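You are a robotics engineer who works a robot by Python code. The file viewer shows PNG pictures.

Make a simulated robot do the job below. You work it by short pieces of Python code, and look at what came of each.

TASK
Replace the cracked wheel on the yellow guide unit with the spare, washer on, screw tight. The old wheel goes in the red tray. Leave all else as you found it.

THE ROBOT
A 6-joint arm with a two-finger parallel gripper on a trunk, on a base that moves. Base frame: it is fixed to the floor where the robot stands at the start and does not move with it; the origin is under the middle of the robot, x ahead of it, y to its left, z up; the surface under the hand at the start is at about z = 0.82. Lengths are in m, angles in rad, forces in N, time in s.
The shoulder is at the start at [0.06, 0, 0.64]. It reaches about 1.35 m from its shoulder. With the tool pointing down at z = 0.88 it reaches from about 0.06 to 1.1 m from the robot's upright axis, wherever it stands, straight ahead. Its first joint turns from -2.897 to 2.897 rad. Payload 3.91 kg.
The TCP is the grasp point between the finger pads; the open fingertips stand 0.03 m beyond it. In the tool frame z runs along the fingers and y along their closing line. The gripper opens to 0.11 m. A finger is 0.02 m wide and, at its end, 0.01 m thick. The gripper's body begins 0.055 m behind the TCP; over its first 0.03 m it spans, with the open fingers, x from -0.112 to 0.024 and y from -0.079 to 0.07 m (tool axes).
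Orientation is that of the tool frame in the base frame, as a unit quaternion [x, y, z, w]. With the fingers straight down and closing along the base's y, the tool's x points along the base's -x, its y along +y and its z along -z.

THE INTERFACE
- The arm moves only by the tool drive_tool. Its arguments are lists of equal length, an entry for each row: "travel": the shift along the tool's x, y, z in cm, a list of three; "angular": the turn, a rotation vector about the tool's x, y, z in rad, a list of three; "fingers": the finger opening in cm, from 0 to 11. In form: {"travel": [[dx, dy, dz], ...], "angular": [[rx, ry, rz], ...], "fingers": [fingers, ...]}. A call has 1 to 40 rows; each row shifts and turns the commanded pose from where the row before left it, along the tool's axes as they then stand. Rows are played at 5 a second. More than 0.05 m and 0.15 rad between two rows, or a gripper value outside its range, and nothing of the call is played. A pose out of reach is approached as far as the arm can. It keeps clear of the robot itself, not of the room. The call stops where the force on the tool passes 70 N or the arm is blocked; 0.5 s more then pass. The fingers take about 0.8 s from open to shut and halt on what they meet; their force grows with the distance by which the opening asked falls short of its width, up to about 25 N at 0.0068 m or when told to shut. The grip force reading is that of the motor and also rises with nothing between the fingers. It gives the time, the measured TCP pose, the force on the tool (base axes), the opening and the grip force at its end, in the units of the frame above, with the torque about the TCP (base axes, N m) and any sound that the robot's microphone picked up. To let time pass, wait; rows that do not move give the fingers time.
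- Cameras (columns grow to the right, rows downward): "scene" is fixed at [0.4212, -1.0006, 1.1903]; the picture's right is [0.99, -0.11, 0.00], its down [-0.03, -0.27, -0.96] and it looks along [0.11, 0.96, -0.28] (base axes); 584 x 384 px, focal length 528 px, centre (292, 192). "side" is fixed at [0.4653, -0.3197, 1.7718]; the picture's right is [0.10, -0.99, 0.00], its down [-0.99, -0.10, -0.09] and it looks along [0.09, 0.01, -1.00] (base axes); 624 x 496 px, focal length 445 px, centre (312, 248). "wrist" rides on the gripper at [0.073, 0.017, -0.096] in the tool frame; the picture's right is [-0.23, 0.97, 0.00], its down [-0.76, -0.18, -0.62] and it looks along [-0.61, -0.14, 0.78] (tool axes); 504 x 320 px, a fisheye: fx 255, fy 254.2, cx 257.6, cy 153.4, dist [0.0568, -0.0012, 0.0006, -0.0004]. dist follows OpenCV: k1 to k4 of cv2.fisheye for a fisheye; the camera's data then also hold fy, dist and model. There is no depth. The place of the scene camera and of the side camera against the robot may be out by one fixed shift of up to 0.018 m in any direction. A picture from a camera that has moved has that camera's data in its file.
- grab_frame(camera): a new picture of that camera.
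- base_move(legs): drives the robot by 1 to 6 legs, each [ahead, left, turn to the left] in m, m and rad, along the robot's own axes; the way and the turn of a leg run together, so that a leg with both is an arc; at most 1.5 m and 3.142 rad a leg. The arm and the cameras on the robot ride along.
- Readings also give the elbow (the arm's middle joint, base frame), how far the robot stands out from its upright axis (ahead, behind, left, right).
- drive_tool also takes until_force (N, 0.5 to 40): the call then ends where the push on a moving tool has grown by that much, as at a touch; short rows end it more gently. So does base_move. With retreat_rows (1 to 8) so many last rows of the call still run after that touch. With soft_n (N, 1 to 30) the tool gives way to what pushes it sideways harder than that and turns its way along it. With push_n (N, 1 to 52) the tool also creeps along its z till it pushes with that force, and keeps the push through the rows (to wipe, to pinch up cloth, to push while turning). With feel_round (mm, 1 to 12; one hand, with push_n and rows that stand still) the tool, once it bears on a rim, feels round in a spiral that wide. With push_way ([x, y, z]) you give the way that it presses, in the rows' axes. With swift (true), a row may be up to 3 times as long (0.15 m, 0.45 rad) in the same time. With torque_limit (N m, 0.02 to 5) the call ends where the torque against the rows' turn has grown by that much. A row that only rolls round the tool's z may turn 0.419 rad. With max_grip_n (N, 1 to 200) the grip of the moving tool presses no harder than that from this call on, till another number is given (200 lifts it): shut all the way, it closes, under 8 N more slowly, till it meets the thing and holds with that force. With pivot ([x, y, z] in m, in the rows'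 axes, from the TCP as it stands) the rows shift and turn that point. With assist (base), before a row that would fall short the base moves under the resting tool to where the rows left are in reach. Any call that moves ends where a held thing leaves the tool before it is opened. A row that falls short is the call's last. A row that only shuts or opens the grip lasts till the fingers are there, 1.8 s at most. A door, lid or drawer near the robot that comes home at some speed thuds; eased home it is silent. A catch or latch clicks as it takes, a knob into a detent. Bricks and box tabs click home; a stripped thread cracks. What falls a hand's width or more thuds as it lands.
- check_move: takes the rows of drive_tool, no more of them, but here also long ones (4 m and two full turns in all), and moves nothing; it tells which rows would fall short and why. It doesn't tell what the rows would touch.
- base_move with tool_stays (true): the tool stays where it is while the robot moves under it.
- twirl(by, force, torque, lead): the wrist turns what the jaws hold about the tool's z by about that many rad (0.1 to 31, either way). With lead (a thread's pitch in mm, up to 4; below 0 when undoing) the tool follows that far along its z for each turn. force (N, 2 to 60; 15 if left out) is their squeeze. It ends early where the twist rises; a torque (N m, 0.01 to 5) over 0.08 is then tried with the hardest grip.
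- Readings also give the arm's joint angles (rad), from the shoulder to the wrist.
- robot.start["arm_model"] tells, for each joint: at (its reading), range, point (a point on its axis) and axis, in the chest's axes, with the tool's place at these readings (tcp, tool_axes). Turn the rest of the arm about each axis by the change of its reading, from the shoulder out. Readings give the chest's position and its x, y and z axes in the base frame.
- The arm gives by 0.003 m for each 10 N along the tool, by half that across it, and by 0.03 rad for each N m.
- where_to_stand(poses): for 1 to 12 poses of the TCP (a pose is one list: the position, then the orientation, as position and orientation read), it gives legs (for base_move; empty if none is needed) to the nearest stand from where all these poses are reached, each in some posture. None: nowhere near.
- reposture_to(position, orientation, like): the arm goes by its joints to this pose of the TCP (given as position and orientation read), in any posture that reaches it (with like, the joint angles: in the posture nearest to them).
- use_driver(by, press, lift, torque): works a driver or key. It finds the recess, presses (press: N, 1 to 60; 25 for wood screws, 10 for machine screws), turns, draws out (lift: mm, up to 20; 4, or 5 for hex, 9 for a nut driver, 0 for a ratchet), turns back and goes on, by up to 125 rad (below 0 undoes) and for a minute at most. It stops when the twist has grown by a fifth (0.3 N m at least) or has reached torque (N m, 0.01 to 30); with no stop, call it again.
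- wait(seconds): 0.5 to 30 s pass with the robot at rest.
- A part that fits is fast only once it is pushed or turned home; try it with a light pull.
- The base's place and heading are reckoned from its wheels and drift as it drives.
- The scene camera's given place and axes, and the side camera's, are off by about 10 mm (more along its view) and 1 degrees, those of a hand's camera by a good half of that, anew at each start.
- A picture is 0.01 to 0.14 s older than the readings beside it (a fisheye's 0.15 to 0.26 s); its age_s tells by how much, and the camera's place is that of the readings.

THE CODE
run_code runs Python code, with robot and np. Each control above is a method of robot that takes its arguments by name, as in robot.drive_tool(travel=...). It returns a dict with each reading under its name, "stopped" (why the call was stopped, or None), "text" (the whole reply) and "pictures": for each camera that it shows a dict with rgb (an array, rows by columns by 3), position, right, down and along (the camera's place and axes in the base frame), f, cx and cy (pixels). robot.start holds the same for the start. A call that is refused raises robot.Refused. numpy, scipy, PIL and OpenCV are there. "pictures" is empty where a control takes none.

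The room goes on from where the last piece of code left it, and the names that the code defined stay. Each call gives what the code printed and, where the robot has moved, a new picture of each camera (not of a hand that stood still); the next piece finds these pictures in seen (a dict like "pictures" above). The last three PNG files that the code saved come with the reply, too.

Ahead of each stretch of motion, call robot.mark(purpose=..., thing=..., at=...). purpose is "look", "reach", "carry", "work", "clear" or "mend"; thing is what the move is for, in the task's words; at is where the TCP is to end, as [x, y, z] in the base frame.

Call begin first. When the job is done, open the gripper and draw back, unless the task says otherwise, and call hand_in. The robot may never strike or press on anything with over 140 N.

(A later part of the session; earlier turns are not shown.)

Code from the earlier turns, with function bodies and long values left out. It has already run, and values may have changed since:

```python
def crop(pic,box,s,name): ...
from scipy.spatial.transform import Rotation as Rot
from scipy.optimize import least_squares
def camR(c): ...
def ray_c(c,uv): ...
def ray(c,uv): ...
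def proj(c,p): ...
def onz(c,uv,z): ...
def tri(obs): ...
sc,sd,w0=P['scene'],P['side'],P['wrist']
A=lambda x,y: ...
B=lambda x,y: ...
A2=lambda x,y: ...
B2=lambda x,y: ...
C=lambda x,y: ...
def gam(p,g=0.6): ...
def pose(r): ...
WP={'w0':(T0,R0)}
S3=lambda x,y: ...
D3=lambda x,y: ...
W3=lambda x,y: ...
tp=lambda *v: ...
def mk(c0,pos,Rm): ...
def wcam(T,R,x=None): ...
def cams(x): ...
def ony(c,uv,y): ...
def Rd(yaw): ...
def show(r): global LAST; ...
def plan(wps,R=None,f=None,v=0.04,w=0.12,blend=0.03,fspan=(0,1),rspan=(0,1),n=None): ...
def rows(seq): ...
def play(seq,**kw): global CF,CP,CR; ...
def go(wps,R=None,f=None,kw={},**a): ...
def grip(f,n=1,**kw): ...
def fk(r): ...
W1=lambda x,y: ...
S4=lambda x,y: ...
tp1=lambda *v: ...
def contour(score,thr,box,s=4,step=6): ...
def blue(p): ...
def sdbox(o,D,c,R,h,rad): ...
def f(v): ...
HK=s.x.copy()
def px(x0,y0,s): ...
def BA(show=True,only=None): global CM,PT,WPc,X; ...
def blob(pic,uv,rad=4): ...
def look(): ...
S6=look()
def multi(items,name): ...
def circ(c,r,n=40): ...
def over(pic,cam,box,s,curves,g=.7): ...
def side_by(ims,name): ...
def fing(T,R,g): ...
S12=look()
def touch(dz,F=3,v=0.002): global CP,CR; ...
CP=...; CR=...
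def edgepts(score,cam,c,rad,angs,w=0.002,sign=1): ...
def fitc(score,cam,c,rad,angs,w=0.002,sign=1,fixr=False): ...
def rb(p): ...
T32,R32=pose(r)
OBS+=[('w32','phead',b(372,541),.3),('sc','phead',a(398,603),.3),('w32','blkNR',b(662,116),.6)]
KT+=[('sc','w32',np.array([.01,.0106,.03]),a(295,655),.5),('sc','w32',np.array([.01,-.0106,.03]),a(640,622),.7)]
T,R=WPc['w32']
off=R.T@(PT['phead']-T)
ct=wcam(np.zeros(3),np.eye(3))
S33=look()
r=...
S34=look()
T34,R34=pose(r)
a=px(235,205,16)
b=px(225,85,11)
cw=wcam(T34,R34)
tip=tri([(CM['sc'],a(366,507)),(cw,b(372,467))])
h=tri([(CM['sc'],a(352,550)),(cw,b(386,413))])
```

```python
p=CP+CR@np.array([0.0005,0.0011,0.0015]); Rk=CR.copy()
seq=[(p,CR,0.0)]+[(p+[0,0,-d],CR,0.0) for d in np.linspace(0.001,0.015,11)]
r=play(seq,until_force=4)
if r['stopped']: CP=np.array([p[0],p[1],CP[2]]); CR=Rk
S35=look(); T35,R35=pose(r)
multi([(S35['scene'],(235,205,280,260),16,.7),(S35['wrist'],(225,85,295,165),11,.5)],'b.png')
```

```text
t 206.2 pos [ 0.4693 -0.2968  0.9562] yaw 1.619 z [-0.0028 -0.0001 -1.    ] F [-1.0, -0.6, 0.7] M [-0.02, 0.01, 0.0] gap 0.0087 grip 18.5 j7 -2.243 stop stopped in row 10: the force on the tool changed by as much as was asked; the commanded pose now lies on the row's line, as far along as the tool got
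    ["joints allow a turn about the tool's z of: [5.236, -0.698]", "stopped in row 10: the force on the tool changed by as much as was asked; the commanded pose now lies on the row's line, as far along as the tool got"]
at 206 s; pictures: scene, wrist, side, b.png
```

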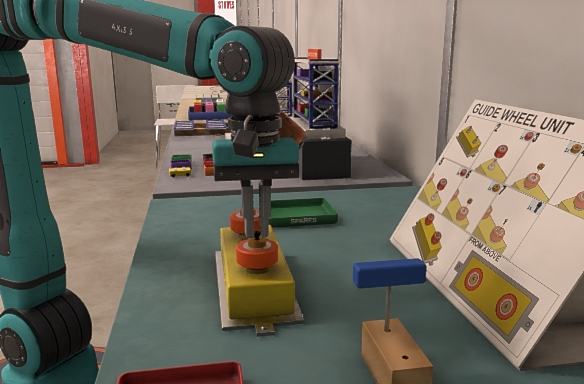

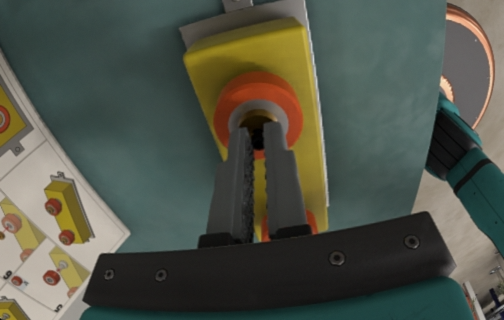

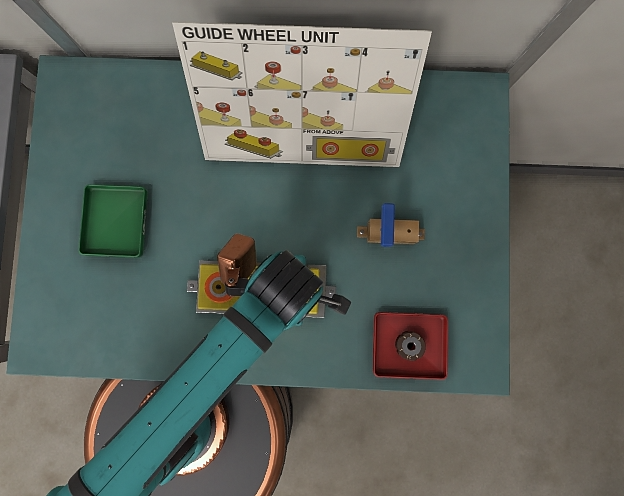

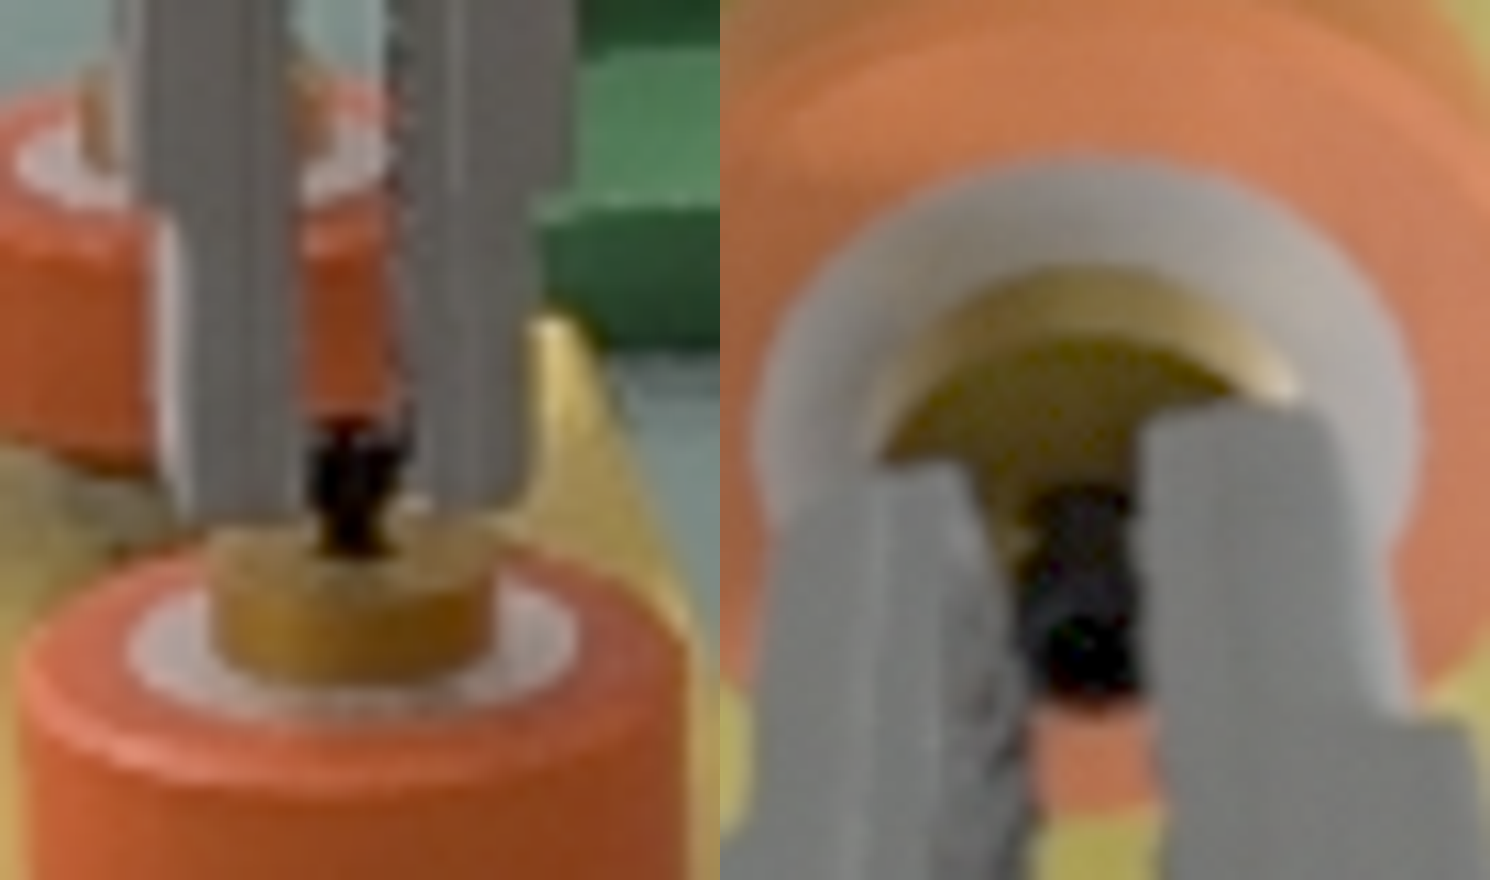

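```python
for z in(.042,.043,.044): print('hub',fitc(rb(S35['wrist']),ct,[0,0,z],.0191,np.linspace(-1.5,1.5,40)))
g=S35['wrist']['rgb'].astype(float).sum(-1)
for z in(.035,.036,.037): print('washer',fitc(g,ct,[0,0,z],.0125,np.linspace(-.7,.9,30),w=.0015,fixr=True))
print('head',[onz(ct,b(370,645),z)*1000 for z in(.026,.027)])
multi([(S35['scene'],(245,222,270,250),24,.7),(S6['scene'],(245,222,270,250),24,.7)],'b.png')
```

```text
hub (array([ 1.2203,  0.1559, 42.    ]), np.float64(18.96), np.float64(0.05))
hub (array([ 0.6062,  0.0186, 43.    ]), np.float64(19.11), np.float64(0.05))
hub (array([-0.0078, -0.1187, 44.    ]), np.float64(19.25), np.float64(0.05))
washer (array([ 0.7275, -0.1328, 35.    ]), 12.5, np.float64(0.12))
washer (array([ 0.1865, -0.2688, 36.    ]), 12.5, np.float64(0.12))
washer (array([-0.3544, -0.4043, 37.    ]), 12.5, np.float64(0.13))
head [array([-0.4082, -0.228 , 26.    ]), array([-1.1185, -0.3868, 27.    ])]
at 206 s; pictures: b.png
```

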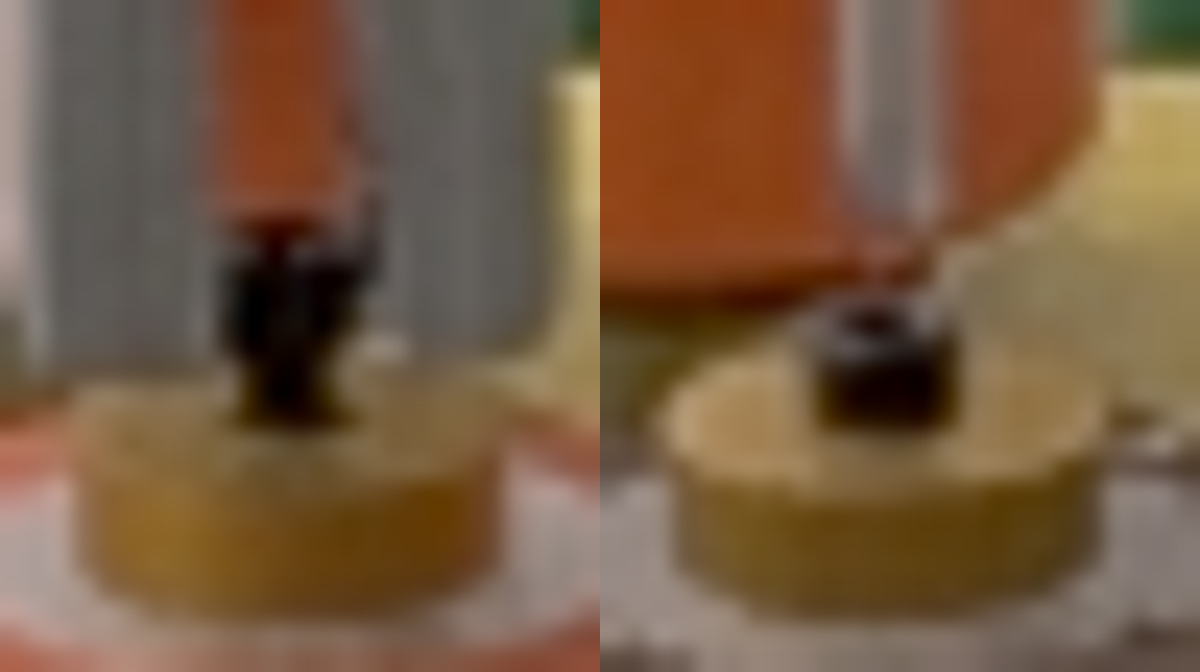

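```python
robot.mark(purpose='work',thing='screw',at=[0.4696,-0.2945,0.951])
r=robot.twirl(by=31,lead=0.8); show(r)
S36=look(); T36,R36=pose(r)
multi([(S36['scene'],(235,205,280,260),16,.7),(S36['wrist'],(225,85,295,165),11,.5)],'b.png')
```

```text
t 265.4 pos [ 0.4699 -0.294   0.9532] yaw 2.981 z [-0.0028 -0.0098 -0.9999] F [-0.4, 0.8, -0.5] M [0.01, 0.01, 0.03] gap 0.0156 grip 0.0 j7 2.683 stop None
    ['mean force: [-0.28, 0.42, -0.86]', 'fingers rolled: 30.02', 'strokes: 10']
at 265 s; pictures: scene, wrist, side, b.png
```

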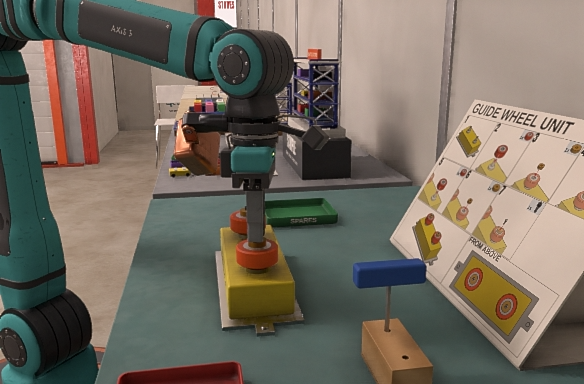

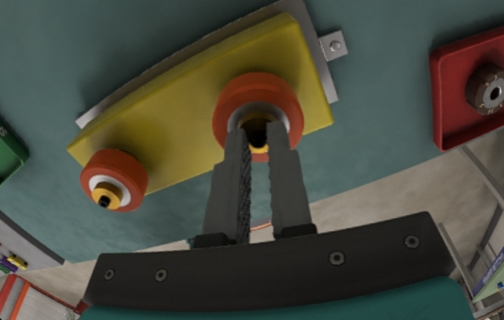

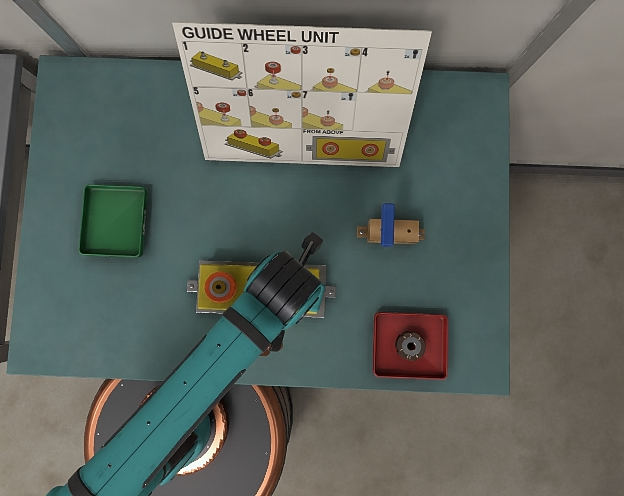

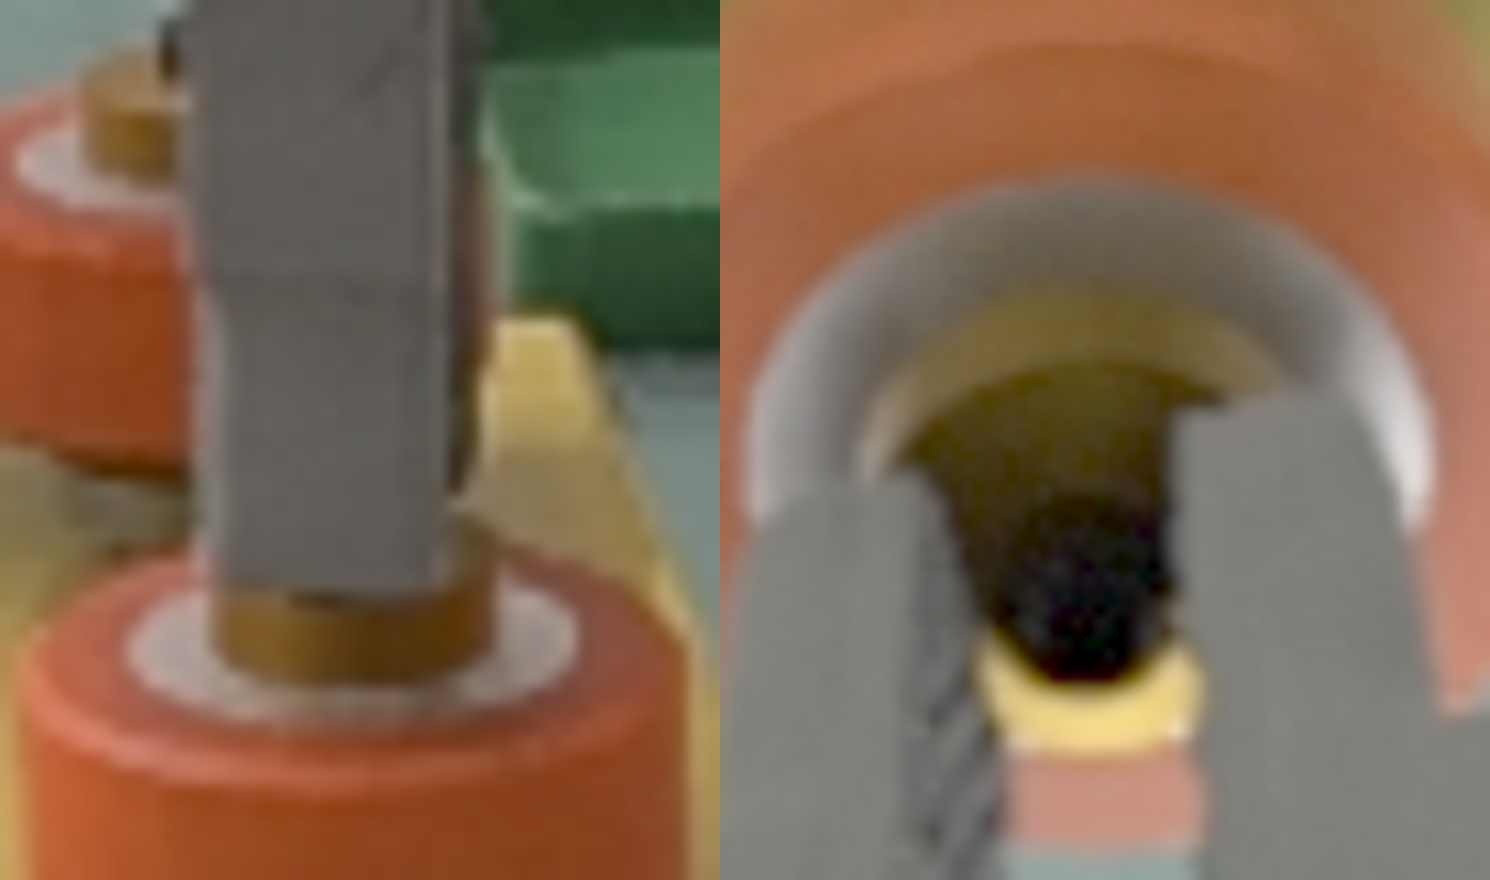

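```python
for z in(.039,.040,.041): print('hub',fitc(rb(S36['wrist']),ct,[0,0,z],.0191,np.linspace(-1.5,1.5,40)))
print('head',[onz(ct,b(370,622),z)*1000 for z in(.026,.027,.028)])
print(r['text'])
```

```text
hub (array([ 1.0942,  0.1187, 39.    ]), np.float64(19.35), np.float64(0.06))
hub (array([ 0.4654, -0.0217, 40.    ]), np.float64(19.5), np.float64(0.06))
hub (array([-0.1636, -0.1621, 41.    ]), np.float64(19.64), np.float64(0.06))
head [array([ 1.0443,  0.1065, 26.    ]), array([ 0.3462, -0.0494, 27.    ]), array([-0.3519, -0.2054, 28.    ])]
time_s: 265.4
position: [0.4699, -0.294, 0.9532]
orientation: [0.997, -0.08, -0.001, 0.005]
force: [-0.4, 0.8, -0.5]
mean force: [-0.28, 0.42, -0.86]
torque: [0.01, 0.01, 0.03]
finger_gap: 0.0156
grip_force: 0.0
joint angles: [0.621, -0.15, 0.0, 1.941, -0.01, 1.346, 2.683]
elbow: [0.0225, 0.023, 1.2345]
robot x, y, heading: [0.0003, 0.002, -0.001]
stands out: [0.566, 0.305, 0.305, 0.357]
chest position: [0.0623, -0.0005, 0.6394]
chest axes: [[1.0, -0.0001, -0.002], [0.0001, 1.0, 0.0008], [0.002, -0.0008, 1.0]]
fingers rolled: 30.02
strokes: 10
at 265 s; pictures: none, as the robot has not moved
```

```python
r=robot.twirl(by=12,lead=0.8); show(r)
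S37=look(); T37,R37=pose(r)
multi([(S37['scene'],(235,205,280,260),16,.7),(S37['wrist'],(225,85,295,165),11,.5)],'b.png')
```

```text
t 289.8 pos [ 0.4701 -0.2937  0.9533] yaw 1.263 z [-0.0141 -0.0078 -0.9999] F [-0.3, -0.3, 0.4] M [-0.03, 0.01, 0.01] gap 0.0162 grip 0.1 j7 -1.874 stop it turns too hard, or the strokes slip, at about 0.13 N m
    ['mean force: [0.16, -0.11, 0.32]', 'fingers rolled: 3.595', 'strokes: 5', 'stopped: it turns too hard, or the strokes slip, at about 0.13 N m']
at 290 s; pictures: scene, wrist, side, b.png
```

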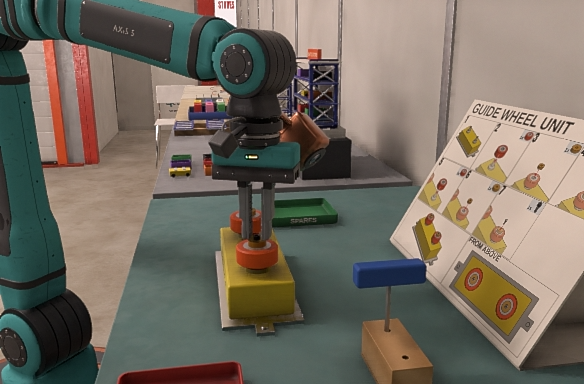

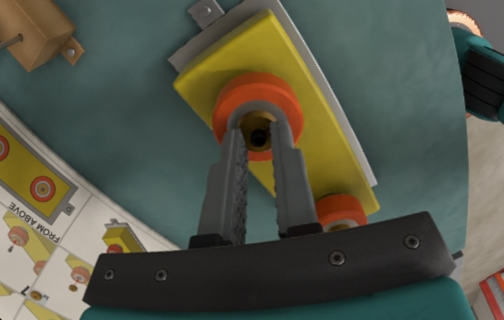

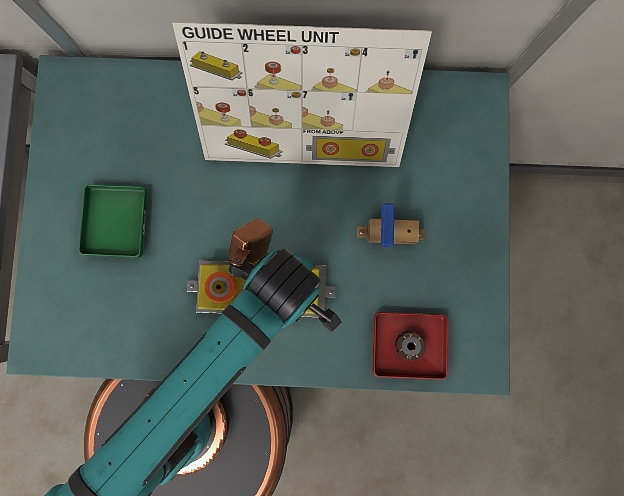

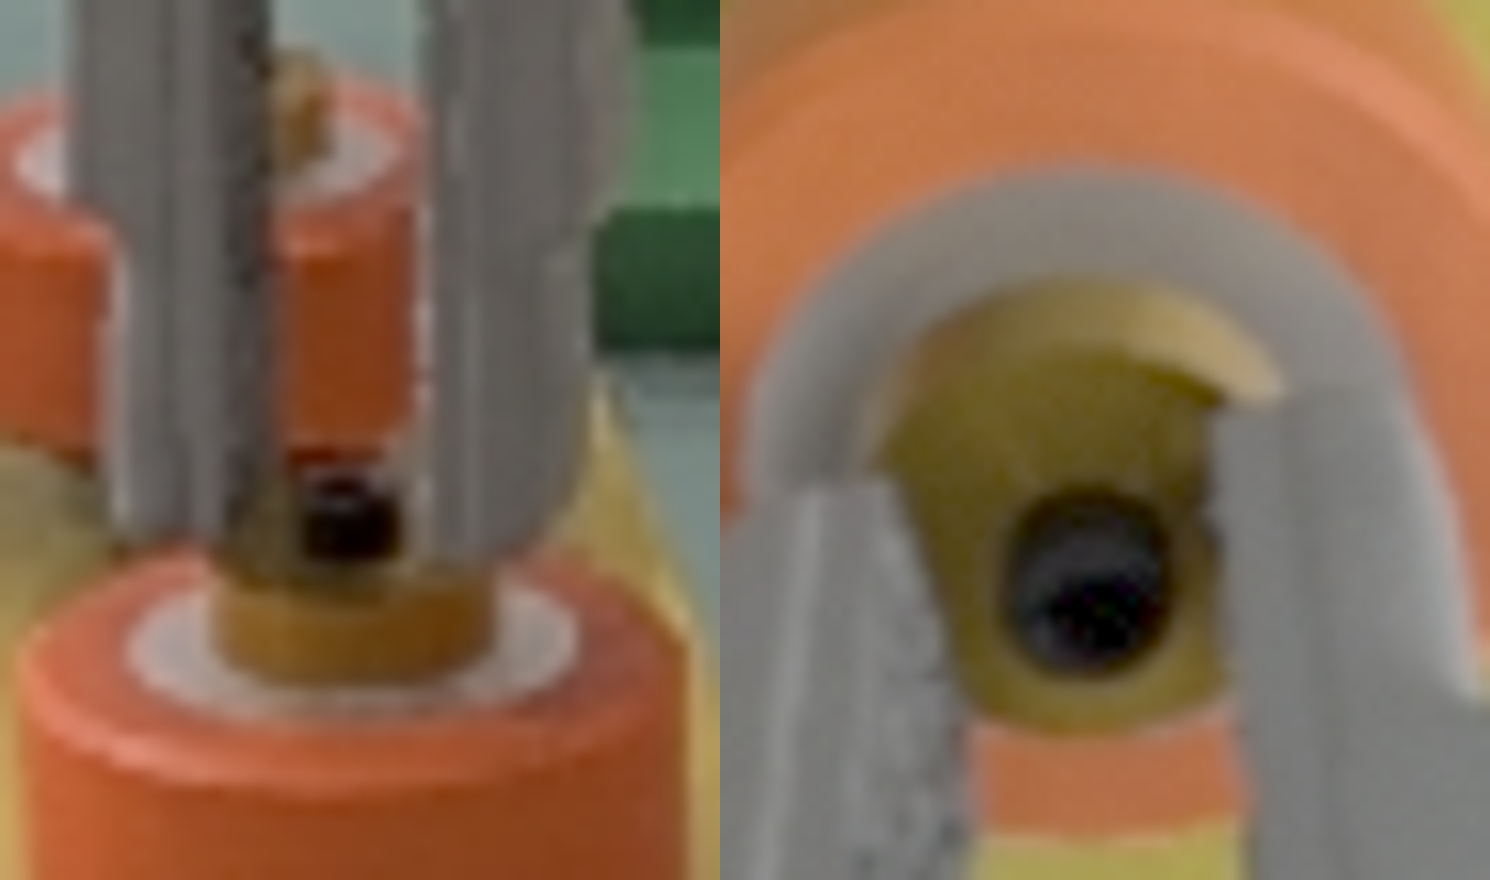

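```python
def fitkey(items):
    data=[]
    for cam,pic,box,th in items:
        cc=contour(blue(pic),th,box); data.append((cam['position'],np.array([ray(cam,u) for u in cc])))
    def f(v): return np.concatenate([sdbox(o,D,v[:3],Rot.from_rotvec(v[3:6]).as_matrix(),HK[6:9],HK[9])*1000 for o,D in data])
    s=least_squares(f,HK[:6],loss='soft_l1',f_scale=.3,x_scale=[.001]*3+[.02]*3); return s.x,np.std(s.fun)
k0=fitkey([(CM['sc'],sc,(345,250,435,295),18),(CM['sd'],sd,(372,195,400,252),22)])
k1=fitkey([(CM['sc'],S37['scene'],(345,250,435,295),18),(CM['sd'],S37['side'],(372,195,400,252),22)])
print(k0,k1)
CP,CR=pose(r); CF=1.62
robot.mark(purpose='clear',thing='screw',at=[0.47,-0.294,0.98])
robot.mark(purpose='reach',thing='hex key',at=[0.608,-0.462,0.925])
g=k1[0][:2]
r=go([[CP[0],CP[1],1.005],[g[0],g[1],1.01],[g[0],g[1],0.985]],Rd(0.054),f=4.5,fspan=(0.1,0.6),rspan=(0.08,0.85),blend=0.03,v=0.035,w=0.13)
S38=look(); T38,R38=pose(r)
k2=fitkey([(CM['sc'],S37['scene'],(345,250,435,295),18),(CM['sd'],S37['side'],(372,195,400,252),22),(wcam(T38,R38),S38['wrist'],(215,45,305,190),24)])
print(k2)
multi([(S37['scene'],(345,245,445,345),8,.7),(S38['wrist'],(190,40,330,200),5,.7)],'a.png')
```

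```text
(array([ 0.6094, -0.4585,  0.9359, -0.0671,  0.0108,  0.0533]), np.float64(0.3140513257247197)) (array([ 0.6074, -0.4612,  0.9357, -0.0116, -0.0006,  0.0543]), np.float64(0.3525295788931443))
t 293.2 pos [ 0.6075 -0.4619  0.9833] yaw 0.054 z [ 0.  0. -1.] F [0.4, 0.6, -0.5] M [-0.01, 0.04, 0.04] gap 0.0453 grip 0.1 j7 -0.756 stop None
    ["joints allow a turn about the tool's z of: [3.665, -2.269]"]
(array([ 0.6074, -0.4613,  0.9358, -0.0376,  0.0012,  0.0506]), np.float64(0.49843103678748))
at 293 s; pictures: scene, wrist, side, a.png
```

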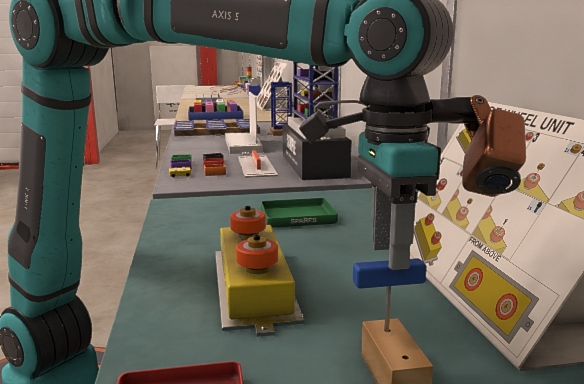

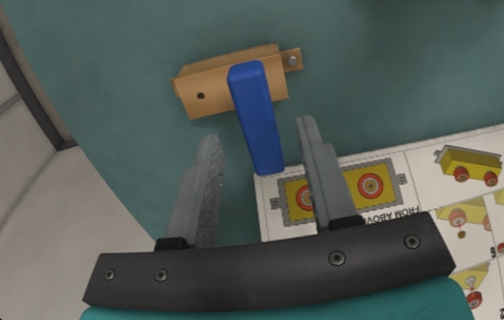

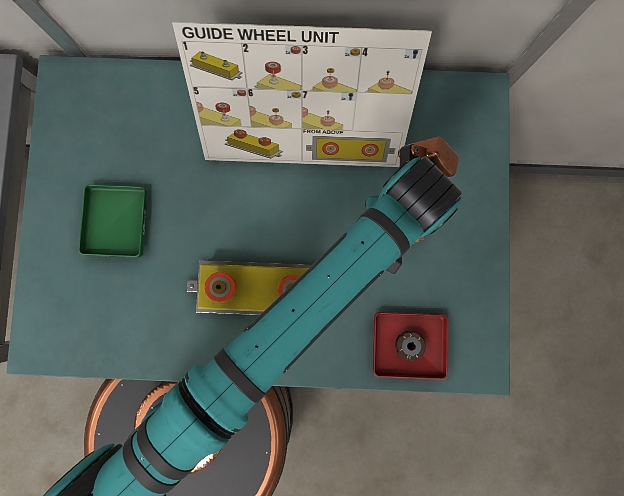

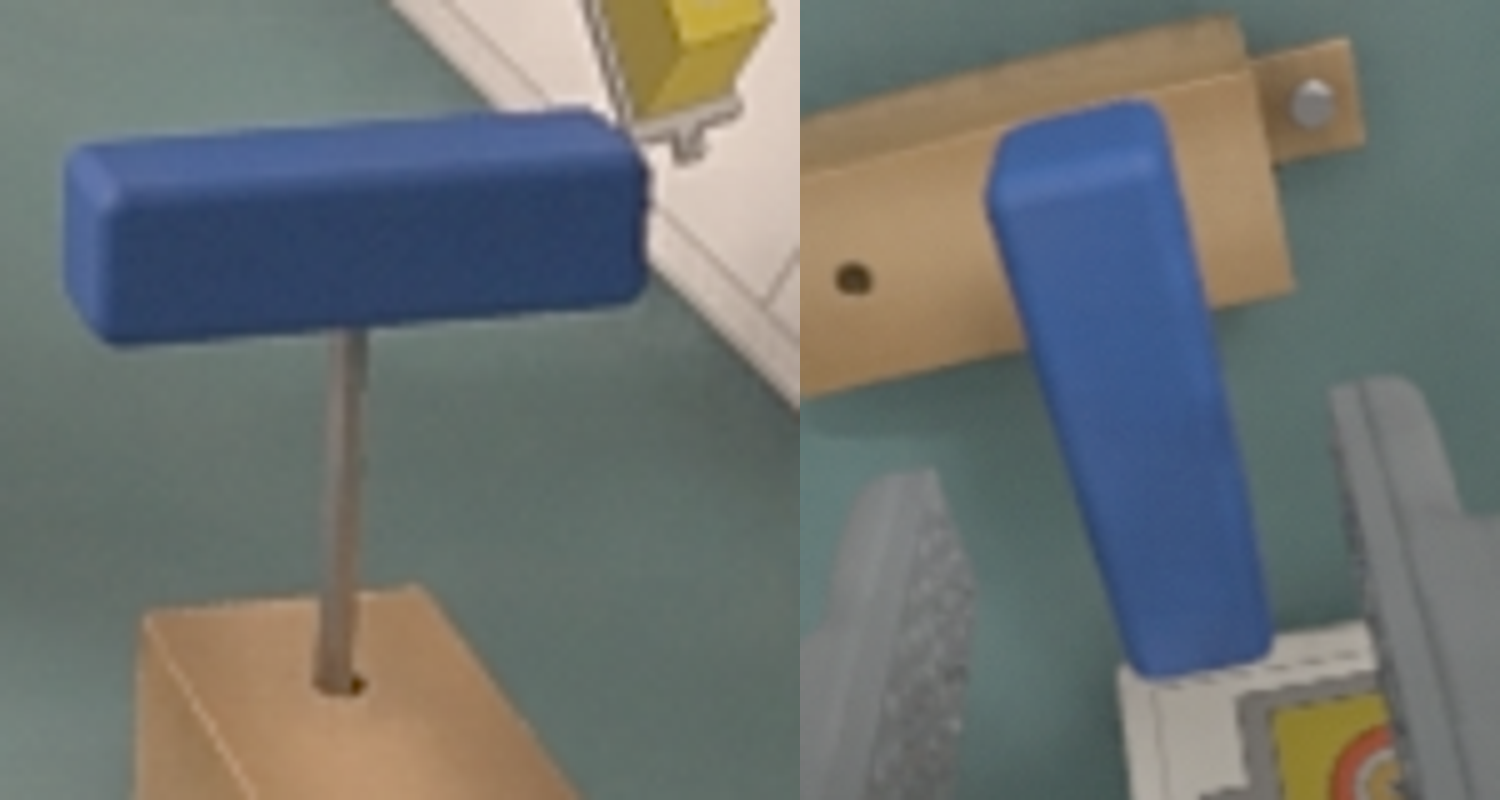

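```python
r=go([[CP[0]+0.0002,CP[1],0.9262]],f=4.0,v=0.025)
r=grip(0.0,max_grip_n=200)
KEYCMD=(CP.copy(),CR.copy()); S39=look(); T39,R39=pose(r)
if 0.019<r['finger_gap']<0.024:
    robot.mark(purpose='carry',thing='hex key to the screw',at=[0.4696,-0.2945,1.035])
    r=go([[CP[0],CP[1],1.055],[0.4700,-0.2938,1.055],[0.4700,-0.2938,1.037]],blend=0.06,v=0.035)
S40=look(); T40,R40=pose(r)
multi([(S40['scene'],(235,205,280,260),18,.7),(S40['wrist'],(225,55,290,120),15,.7)],'a.png')
```

```text
t 294.7 pos [ 0.6066 -0.461   0.9254] yaw 0.054 z [-0.0021  0.0019 -1.    ] F [-0.9, 0.2, -0.1] M [0.01, 0.0, -0.01] gap 0.0395 grip 0.2 j7 -0.756 stop None
    ["joints allow a turn about the tool's z of: [3.665, -2.269]"]
t 295.2 pos [ 0.6069 -0.4628  0.9253] yaw 0.052 z [-0.0021  0.0039 -1.    ] F [0.1, -0.2, 0.3] M [-0.03, 0.0, 0.01] gap 0.0214 grip 25.5 j7 -0.757 stop None
    ['mean force: [0.26, -0.15, 0.05]', "joints allow a turn about the tool's z of: [3.665, -2.269]"]
t 298.3 pos [ 0.4692 -0.2947  1.0374] yaw 0.052 z [-0.0021  0.0039 -1.    ] F [0.6, -0.3, -1.5] M [0.04, 0.0, 0.01] gap 0.0216 grip 24.5 j7 -0.679 stop None
    ["joints allow a turn about the tool's z of: [3.665, -2.269]"]
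at 298 s; pictures: scene, wrist, side, a.png
```

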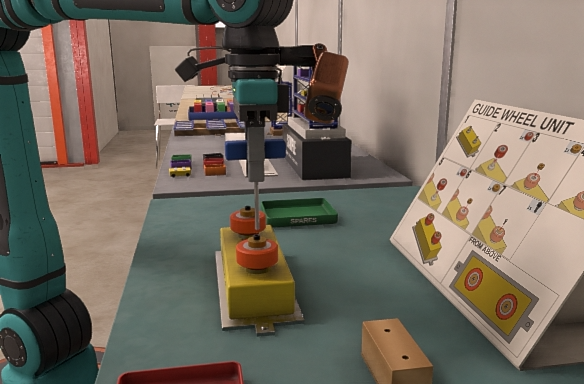

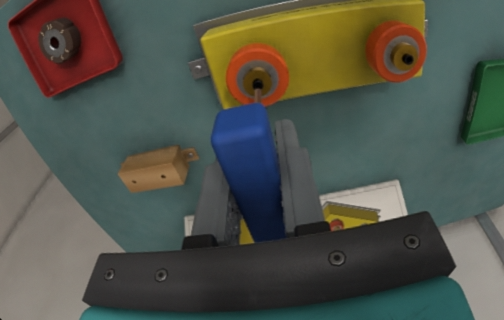

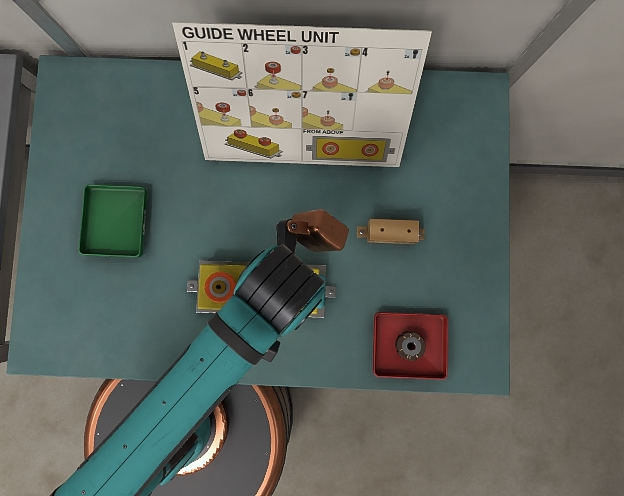

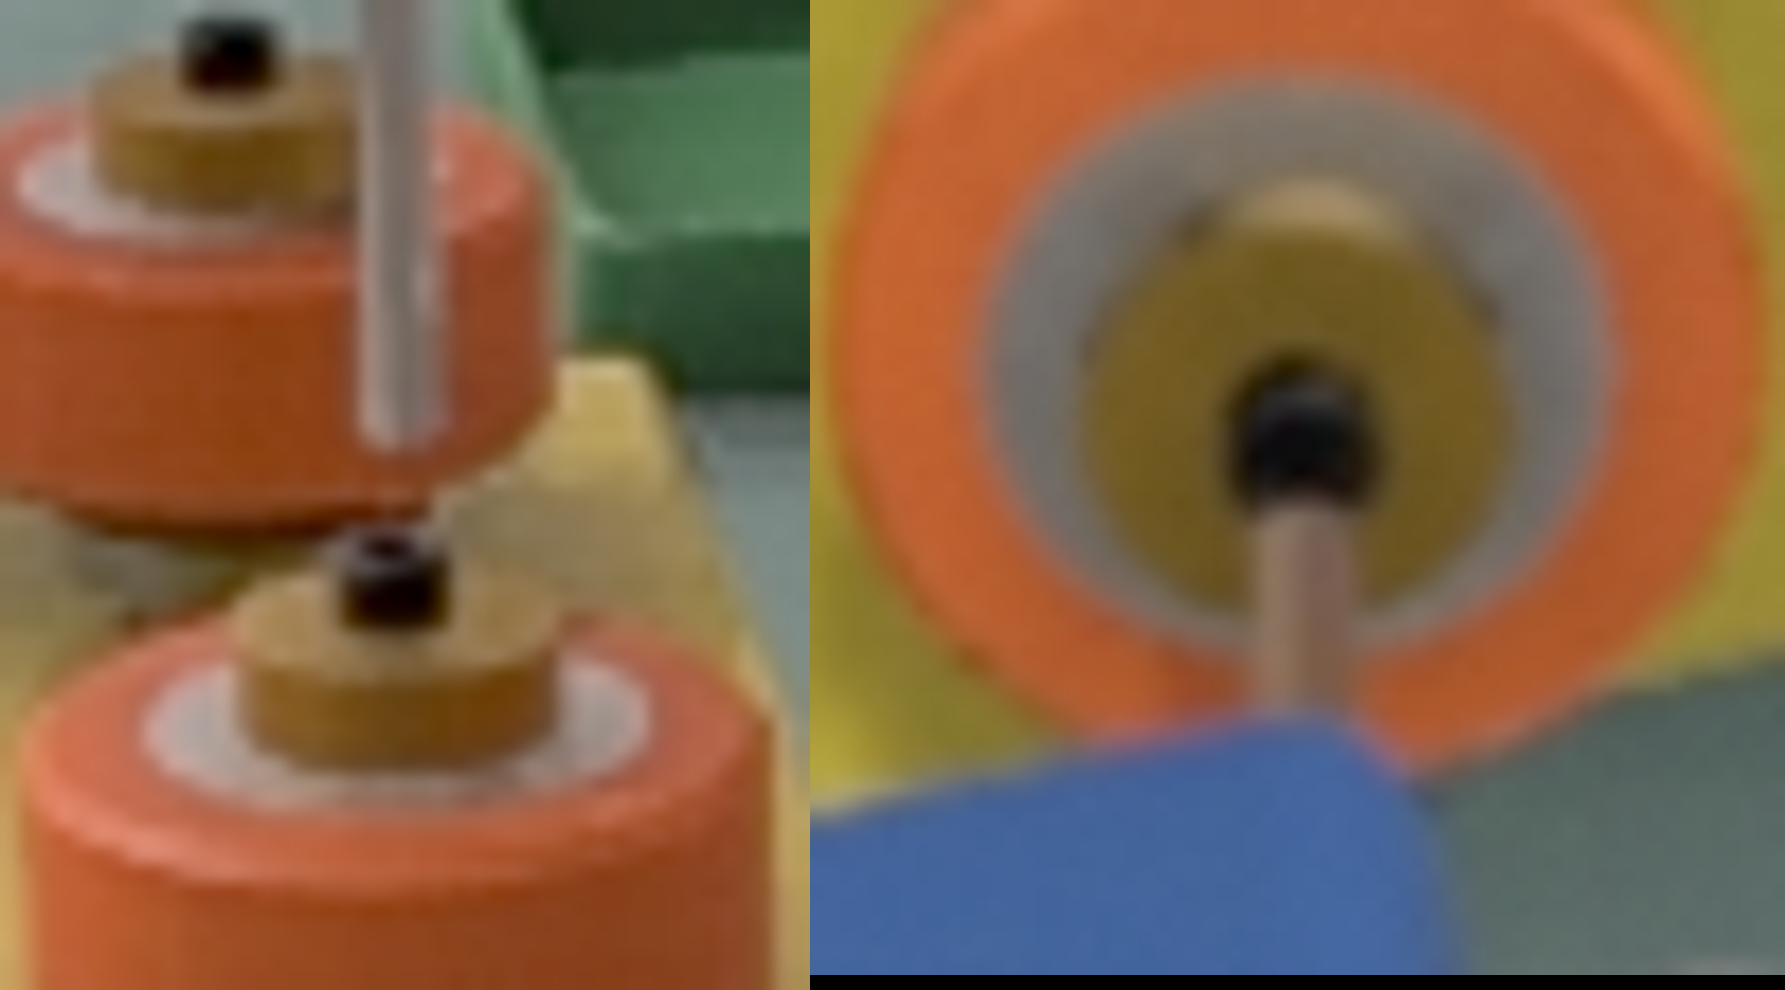

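```python
r=go([CP+[-0.0007,0,-0.003]],v=0.005)
robot.mark(purpose='work',thing='screw',at=[0.4696,-0.2945,1.026])
r=robot.use_driver(by=6.3,press=10,lift=5,torque=1.0)
show(r); print(r['text'])
S41=look(); T41,R41=pose(r)
multi([(S41['scene'],(235,205,280,260),18,.7),(S41['wrist'],(205,55,305,175),8,.7)],'a.png')
```

```text
t 298.9 pos [ 0.4688 -0.2938  1.0345] yaw 0.052 z [-0.0021  0.0039 -1.    ] F [0.4, 0.1, -0.6] M [0.01, 0.01, 0.0] gap 0.0216 grip 25.0 j7 -0.679 stop None
    ["joints allow a turn about the tool's z of: [3.665, -2.269]"]
t 317.9 pos [ 0.4698 -0.2935  1.0252] yaw -1.290 z [-0.0104  0.0128 -0.9999] F [-0.5, 1.9, 1.8] M [0.08, -0.03, 0.01] gap 0.0214 grip 24.8 j7 0.663 stop the grip bears no more twist
    ['turned: 0.559', 'stopped: the grip bears no more twist']
time_s: 317.9
position: [0.4698, -0.2935, 1.0252]
orientation: [0.601, 0.799, 0.002, -0.008]
force: [-0.5, 1.9, 1.8]
torque: [0.08, -0.03, 0.01]
finger_gap: 0.0214
grip_force: 24.8
joint angles: [0.627, -0.154, 0.0, 1.81, 0.005, 1.496, 0.663]
elbow: [0.0236, 0.0247, 1.2354]
robot x, y, heading: [0.0003, 0.002, -0.001]
stands out: [0.531, 0.305, 0.305, 0.42]
chest position: [0.0611, -0.0007, 0.6395]
chest axes: [[1.0, 0.0, -0.002], [0.0, 1.0, 0.0007], [0.002, -0.0007, 1.0]]
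turned: 0.559
stopped: the grip bears no more twist
at 318 s; pictures: scene, wrist, side, a.png
```

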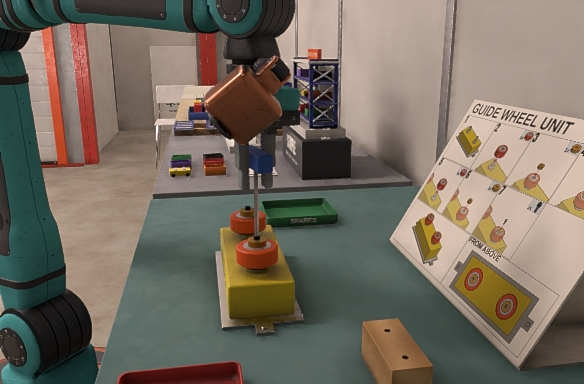

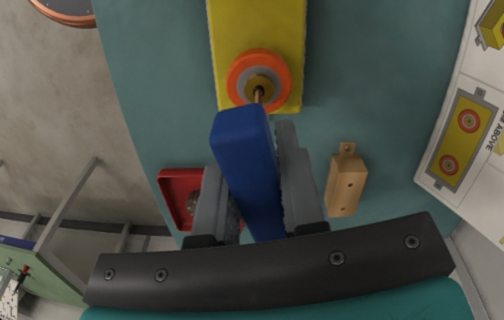

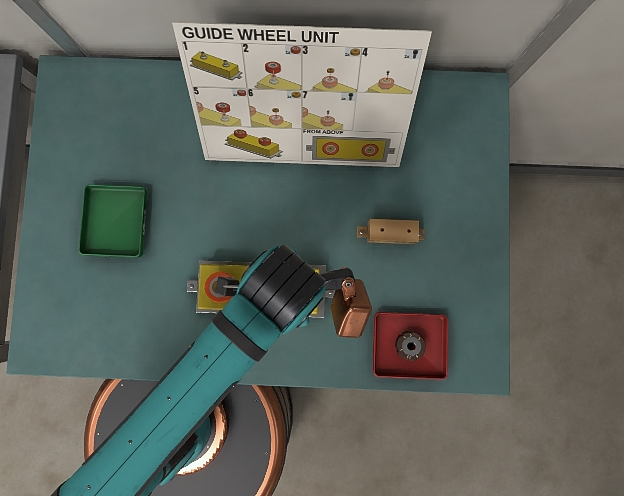

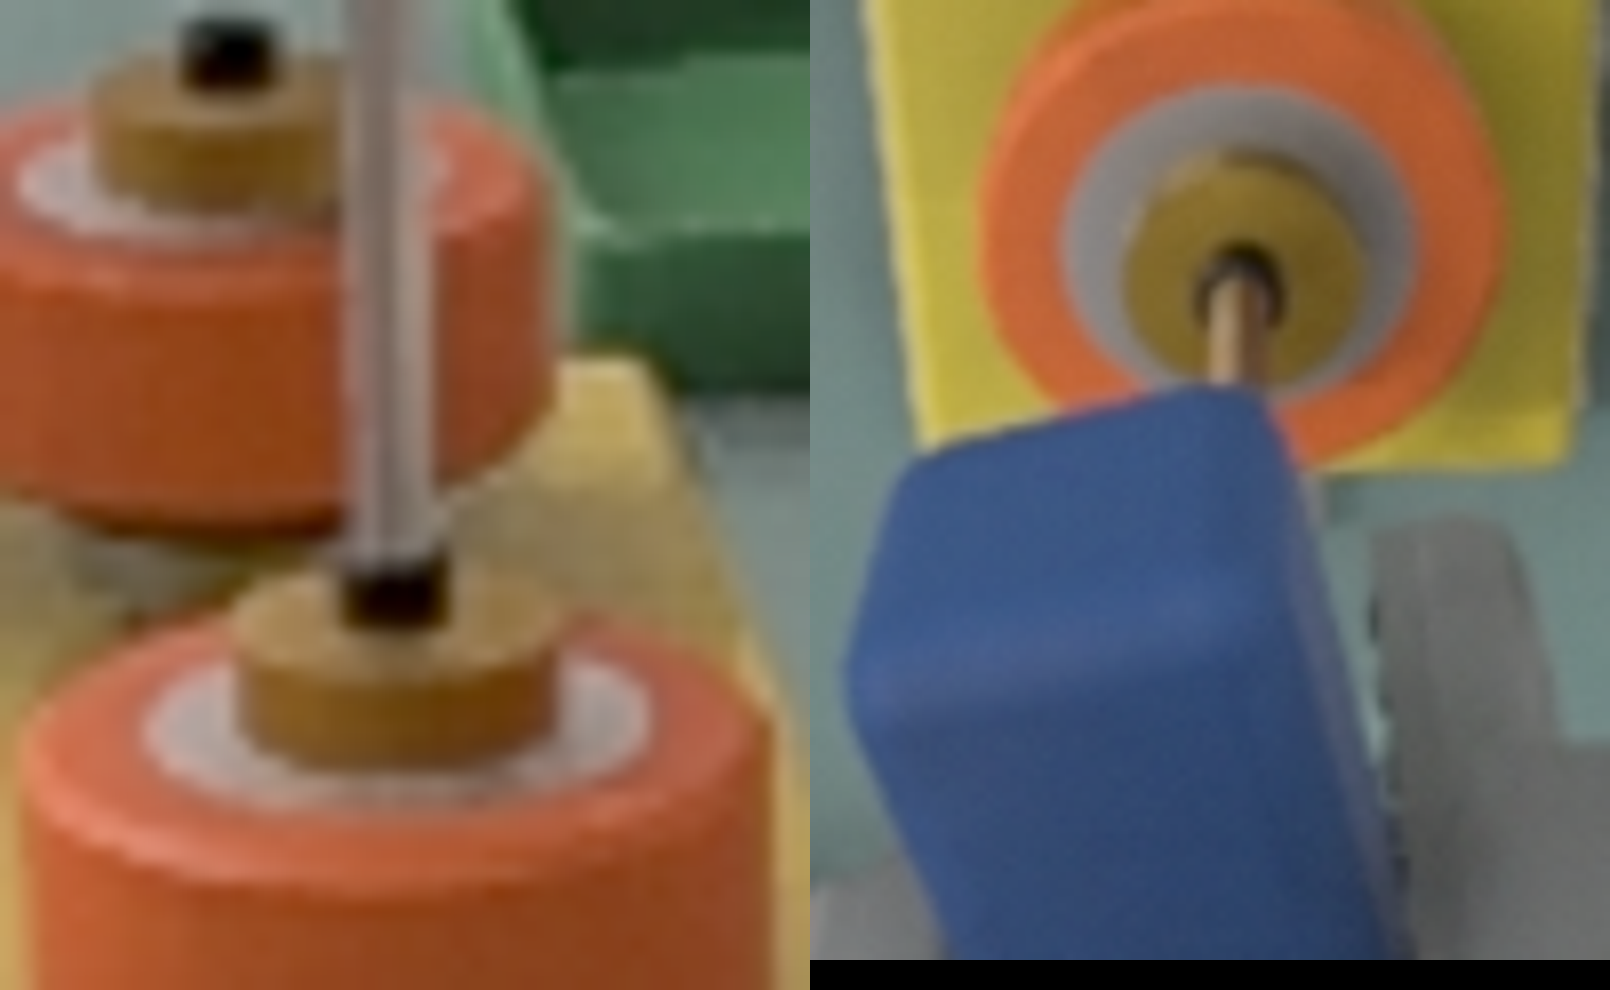

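```python
CP,CR=pose(r); CF=0.0
def roll(d,n,dz=0.0,**kw):
    seq=[(CP+CR[:,2]*dz,CR@Rot.from_rotvec([0,0,d*(i+1)/n]).as_matrix(),0.0) for i in range(n)]
    return play(seq,**kw)
tot=0
for d,n,dz in[(0.12,3,0.001),(0.06,2,0),(0.06,2,0),(0.06,2,0)]:
    r=roll(d,n,dz,torque_limit=1.0); tot+=d
    if r['stopped'] or r['finger_gap']>0.0228 or abs(r['torque'][2])>0.95: break
S42=look()
multi([(S41['wrist'],(195,55,325,255),5,.7),(S42['wrist'],(195,55,325,255),5,.7)],'a.png')
```

```text
t 319.1 pos [ 0.4706 -0.2939  1.0244] yaw -1.391 z [-0.0049  0.0067 -1.    ] F [1.1, 0.9, 4.6] M [-0.02, 0.02, 0.68] gap 0.0214 grip 24.9 j7 0.766 stop None
    ["joints allow a turn about the tool's z of: [2.094, -3.665]"]
t 319.8 pos [ 0.4706 -0.2937  1.0244] yaw -1.449 z [-0.0018  0.007  -1.    ] F [-0.4, -1.2, 2.8] M [0.01, 0.1, 0.61] gap 0.0215 grip 25.1 j7 0.824 stop None
    ["joints allow a turn about the tool's z of: [2.094, -3.84]"]
t 320.7 pos [ 0.4706 -0.294   1.0243] yaw -1.510 z [-0.0074  0.0097 -0.9999] F [1.6, 0.3, 4.0] M [-0.04, -0.04, 0.72] gap 0.0218 grip 25.0 j7 0.883 stop None
    ["joints allow a turn about the tool's z of: [2.094, -3.84]"]
t 321.4 pos [ 0.4707 -0.2937  1.0243] yaw -1.565 z [-0.0014  0.0099 -0.9999] F [-1.5, 0.1, 4.4] M [0.11, 0.1, 0.71] gap 0.022 grip 24.9 j7 0.939 stop None
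    ["joints allow a turn about the tool's z of: [1.92, -3.84]"]
at 321 s; pictures: scene, wrist, side, a.png
```

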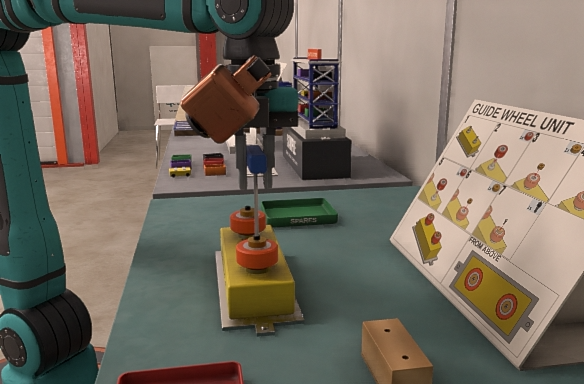

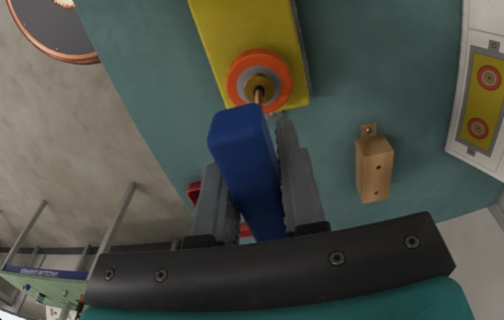

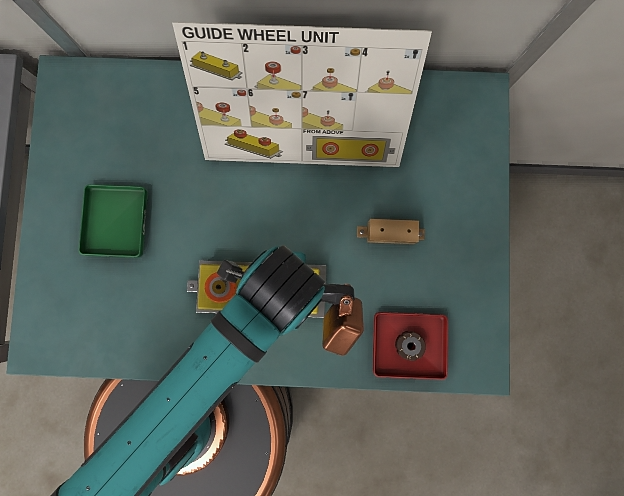

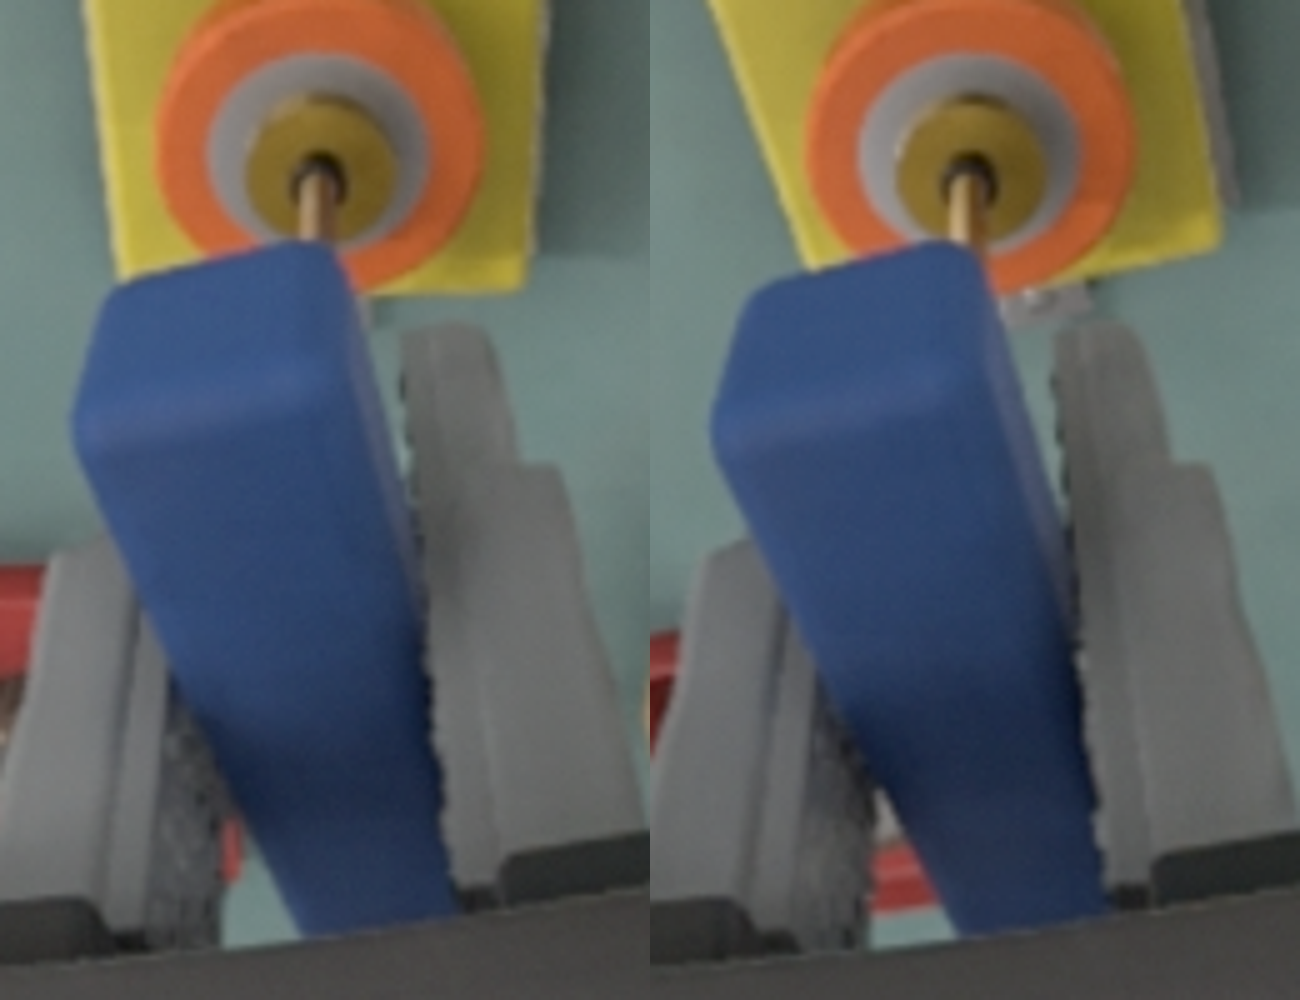

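```python
r=roll(0.12,4,0,torque_limit=0.4)
S43=look()
r=roll(-0.10,2,0)
S44=look()
multi([(S42['wrist'],(195,55,325,255),4,.7),(S43['wrist'],(195,55,325,255),4,.7),(S44['wrist'],(195,55,325,255),4,.7)],'a.png')
```

```text
t 322.5 pos [ 0.4708 -0.2941  1.0243] yaw -1.687 z [-0.0022  0.0115 -0.9999] F [-2.6, 2.0, 2.8] M [0.09, 0.03, 0.82] gap 0.0224 grip 25.1 j7 1.061 stop None
    ["joints allow a turn about the tool's z of: [1.92, -4.014]"]
t 323.3 pos [ 0.4696 -0.2962  1.0243] yaw -1.616 z [-0.0026  0.0114 -0.9999] F [0.2, 1.0, 2.3] M [0.02, -0.04, 0.1] gap 0.0218 grip 25.1 j7 0.988 stop None
    ["joints allow a turn about the tool's z of: [1.92, -3.84]"]
at 323 s; pictures: scene, wrist, side, a.png
```

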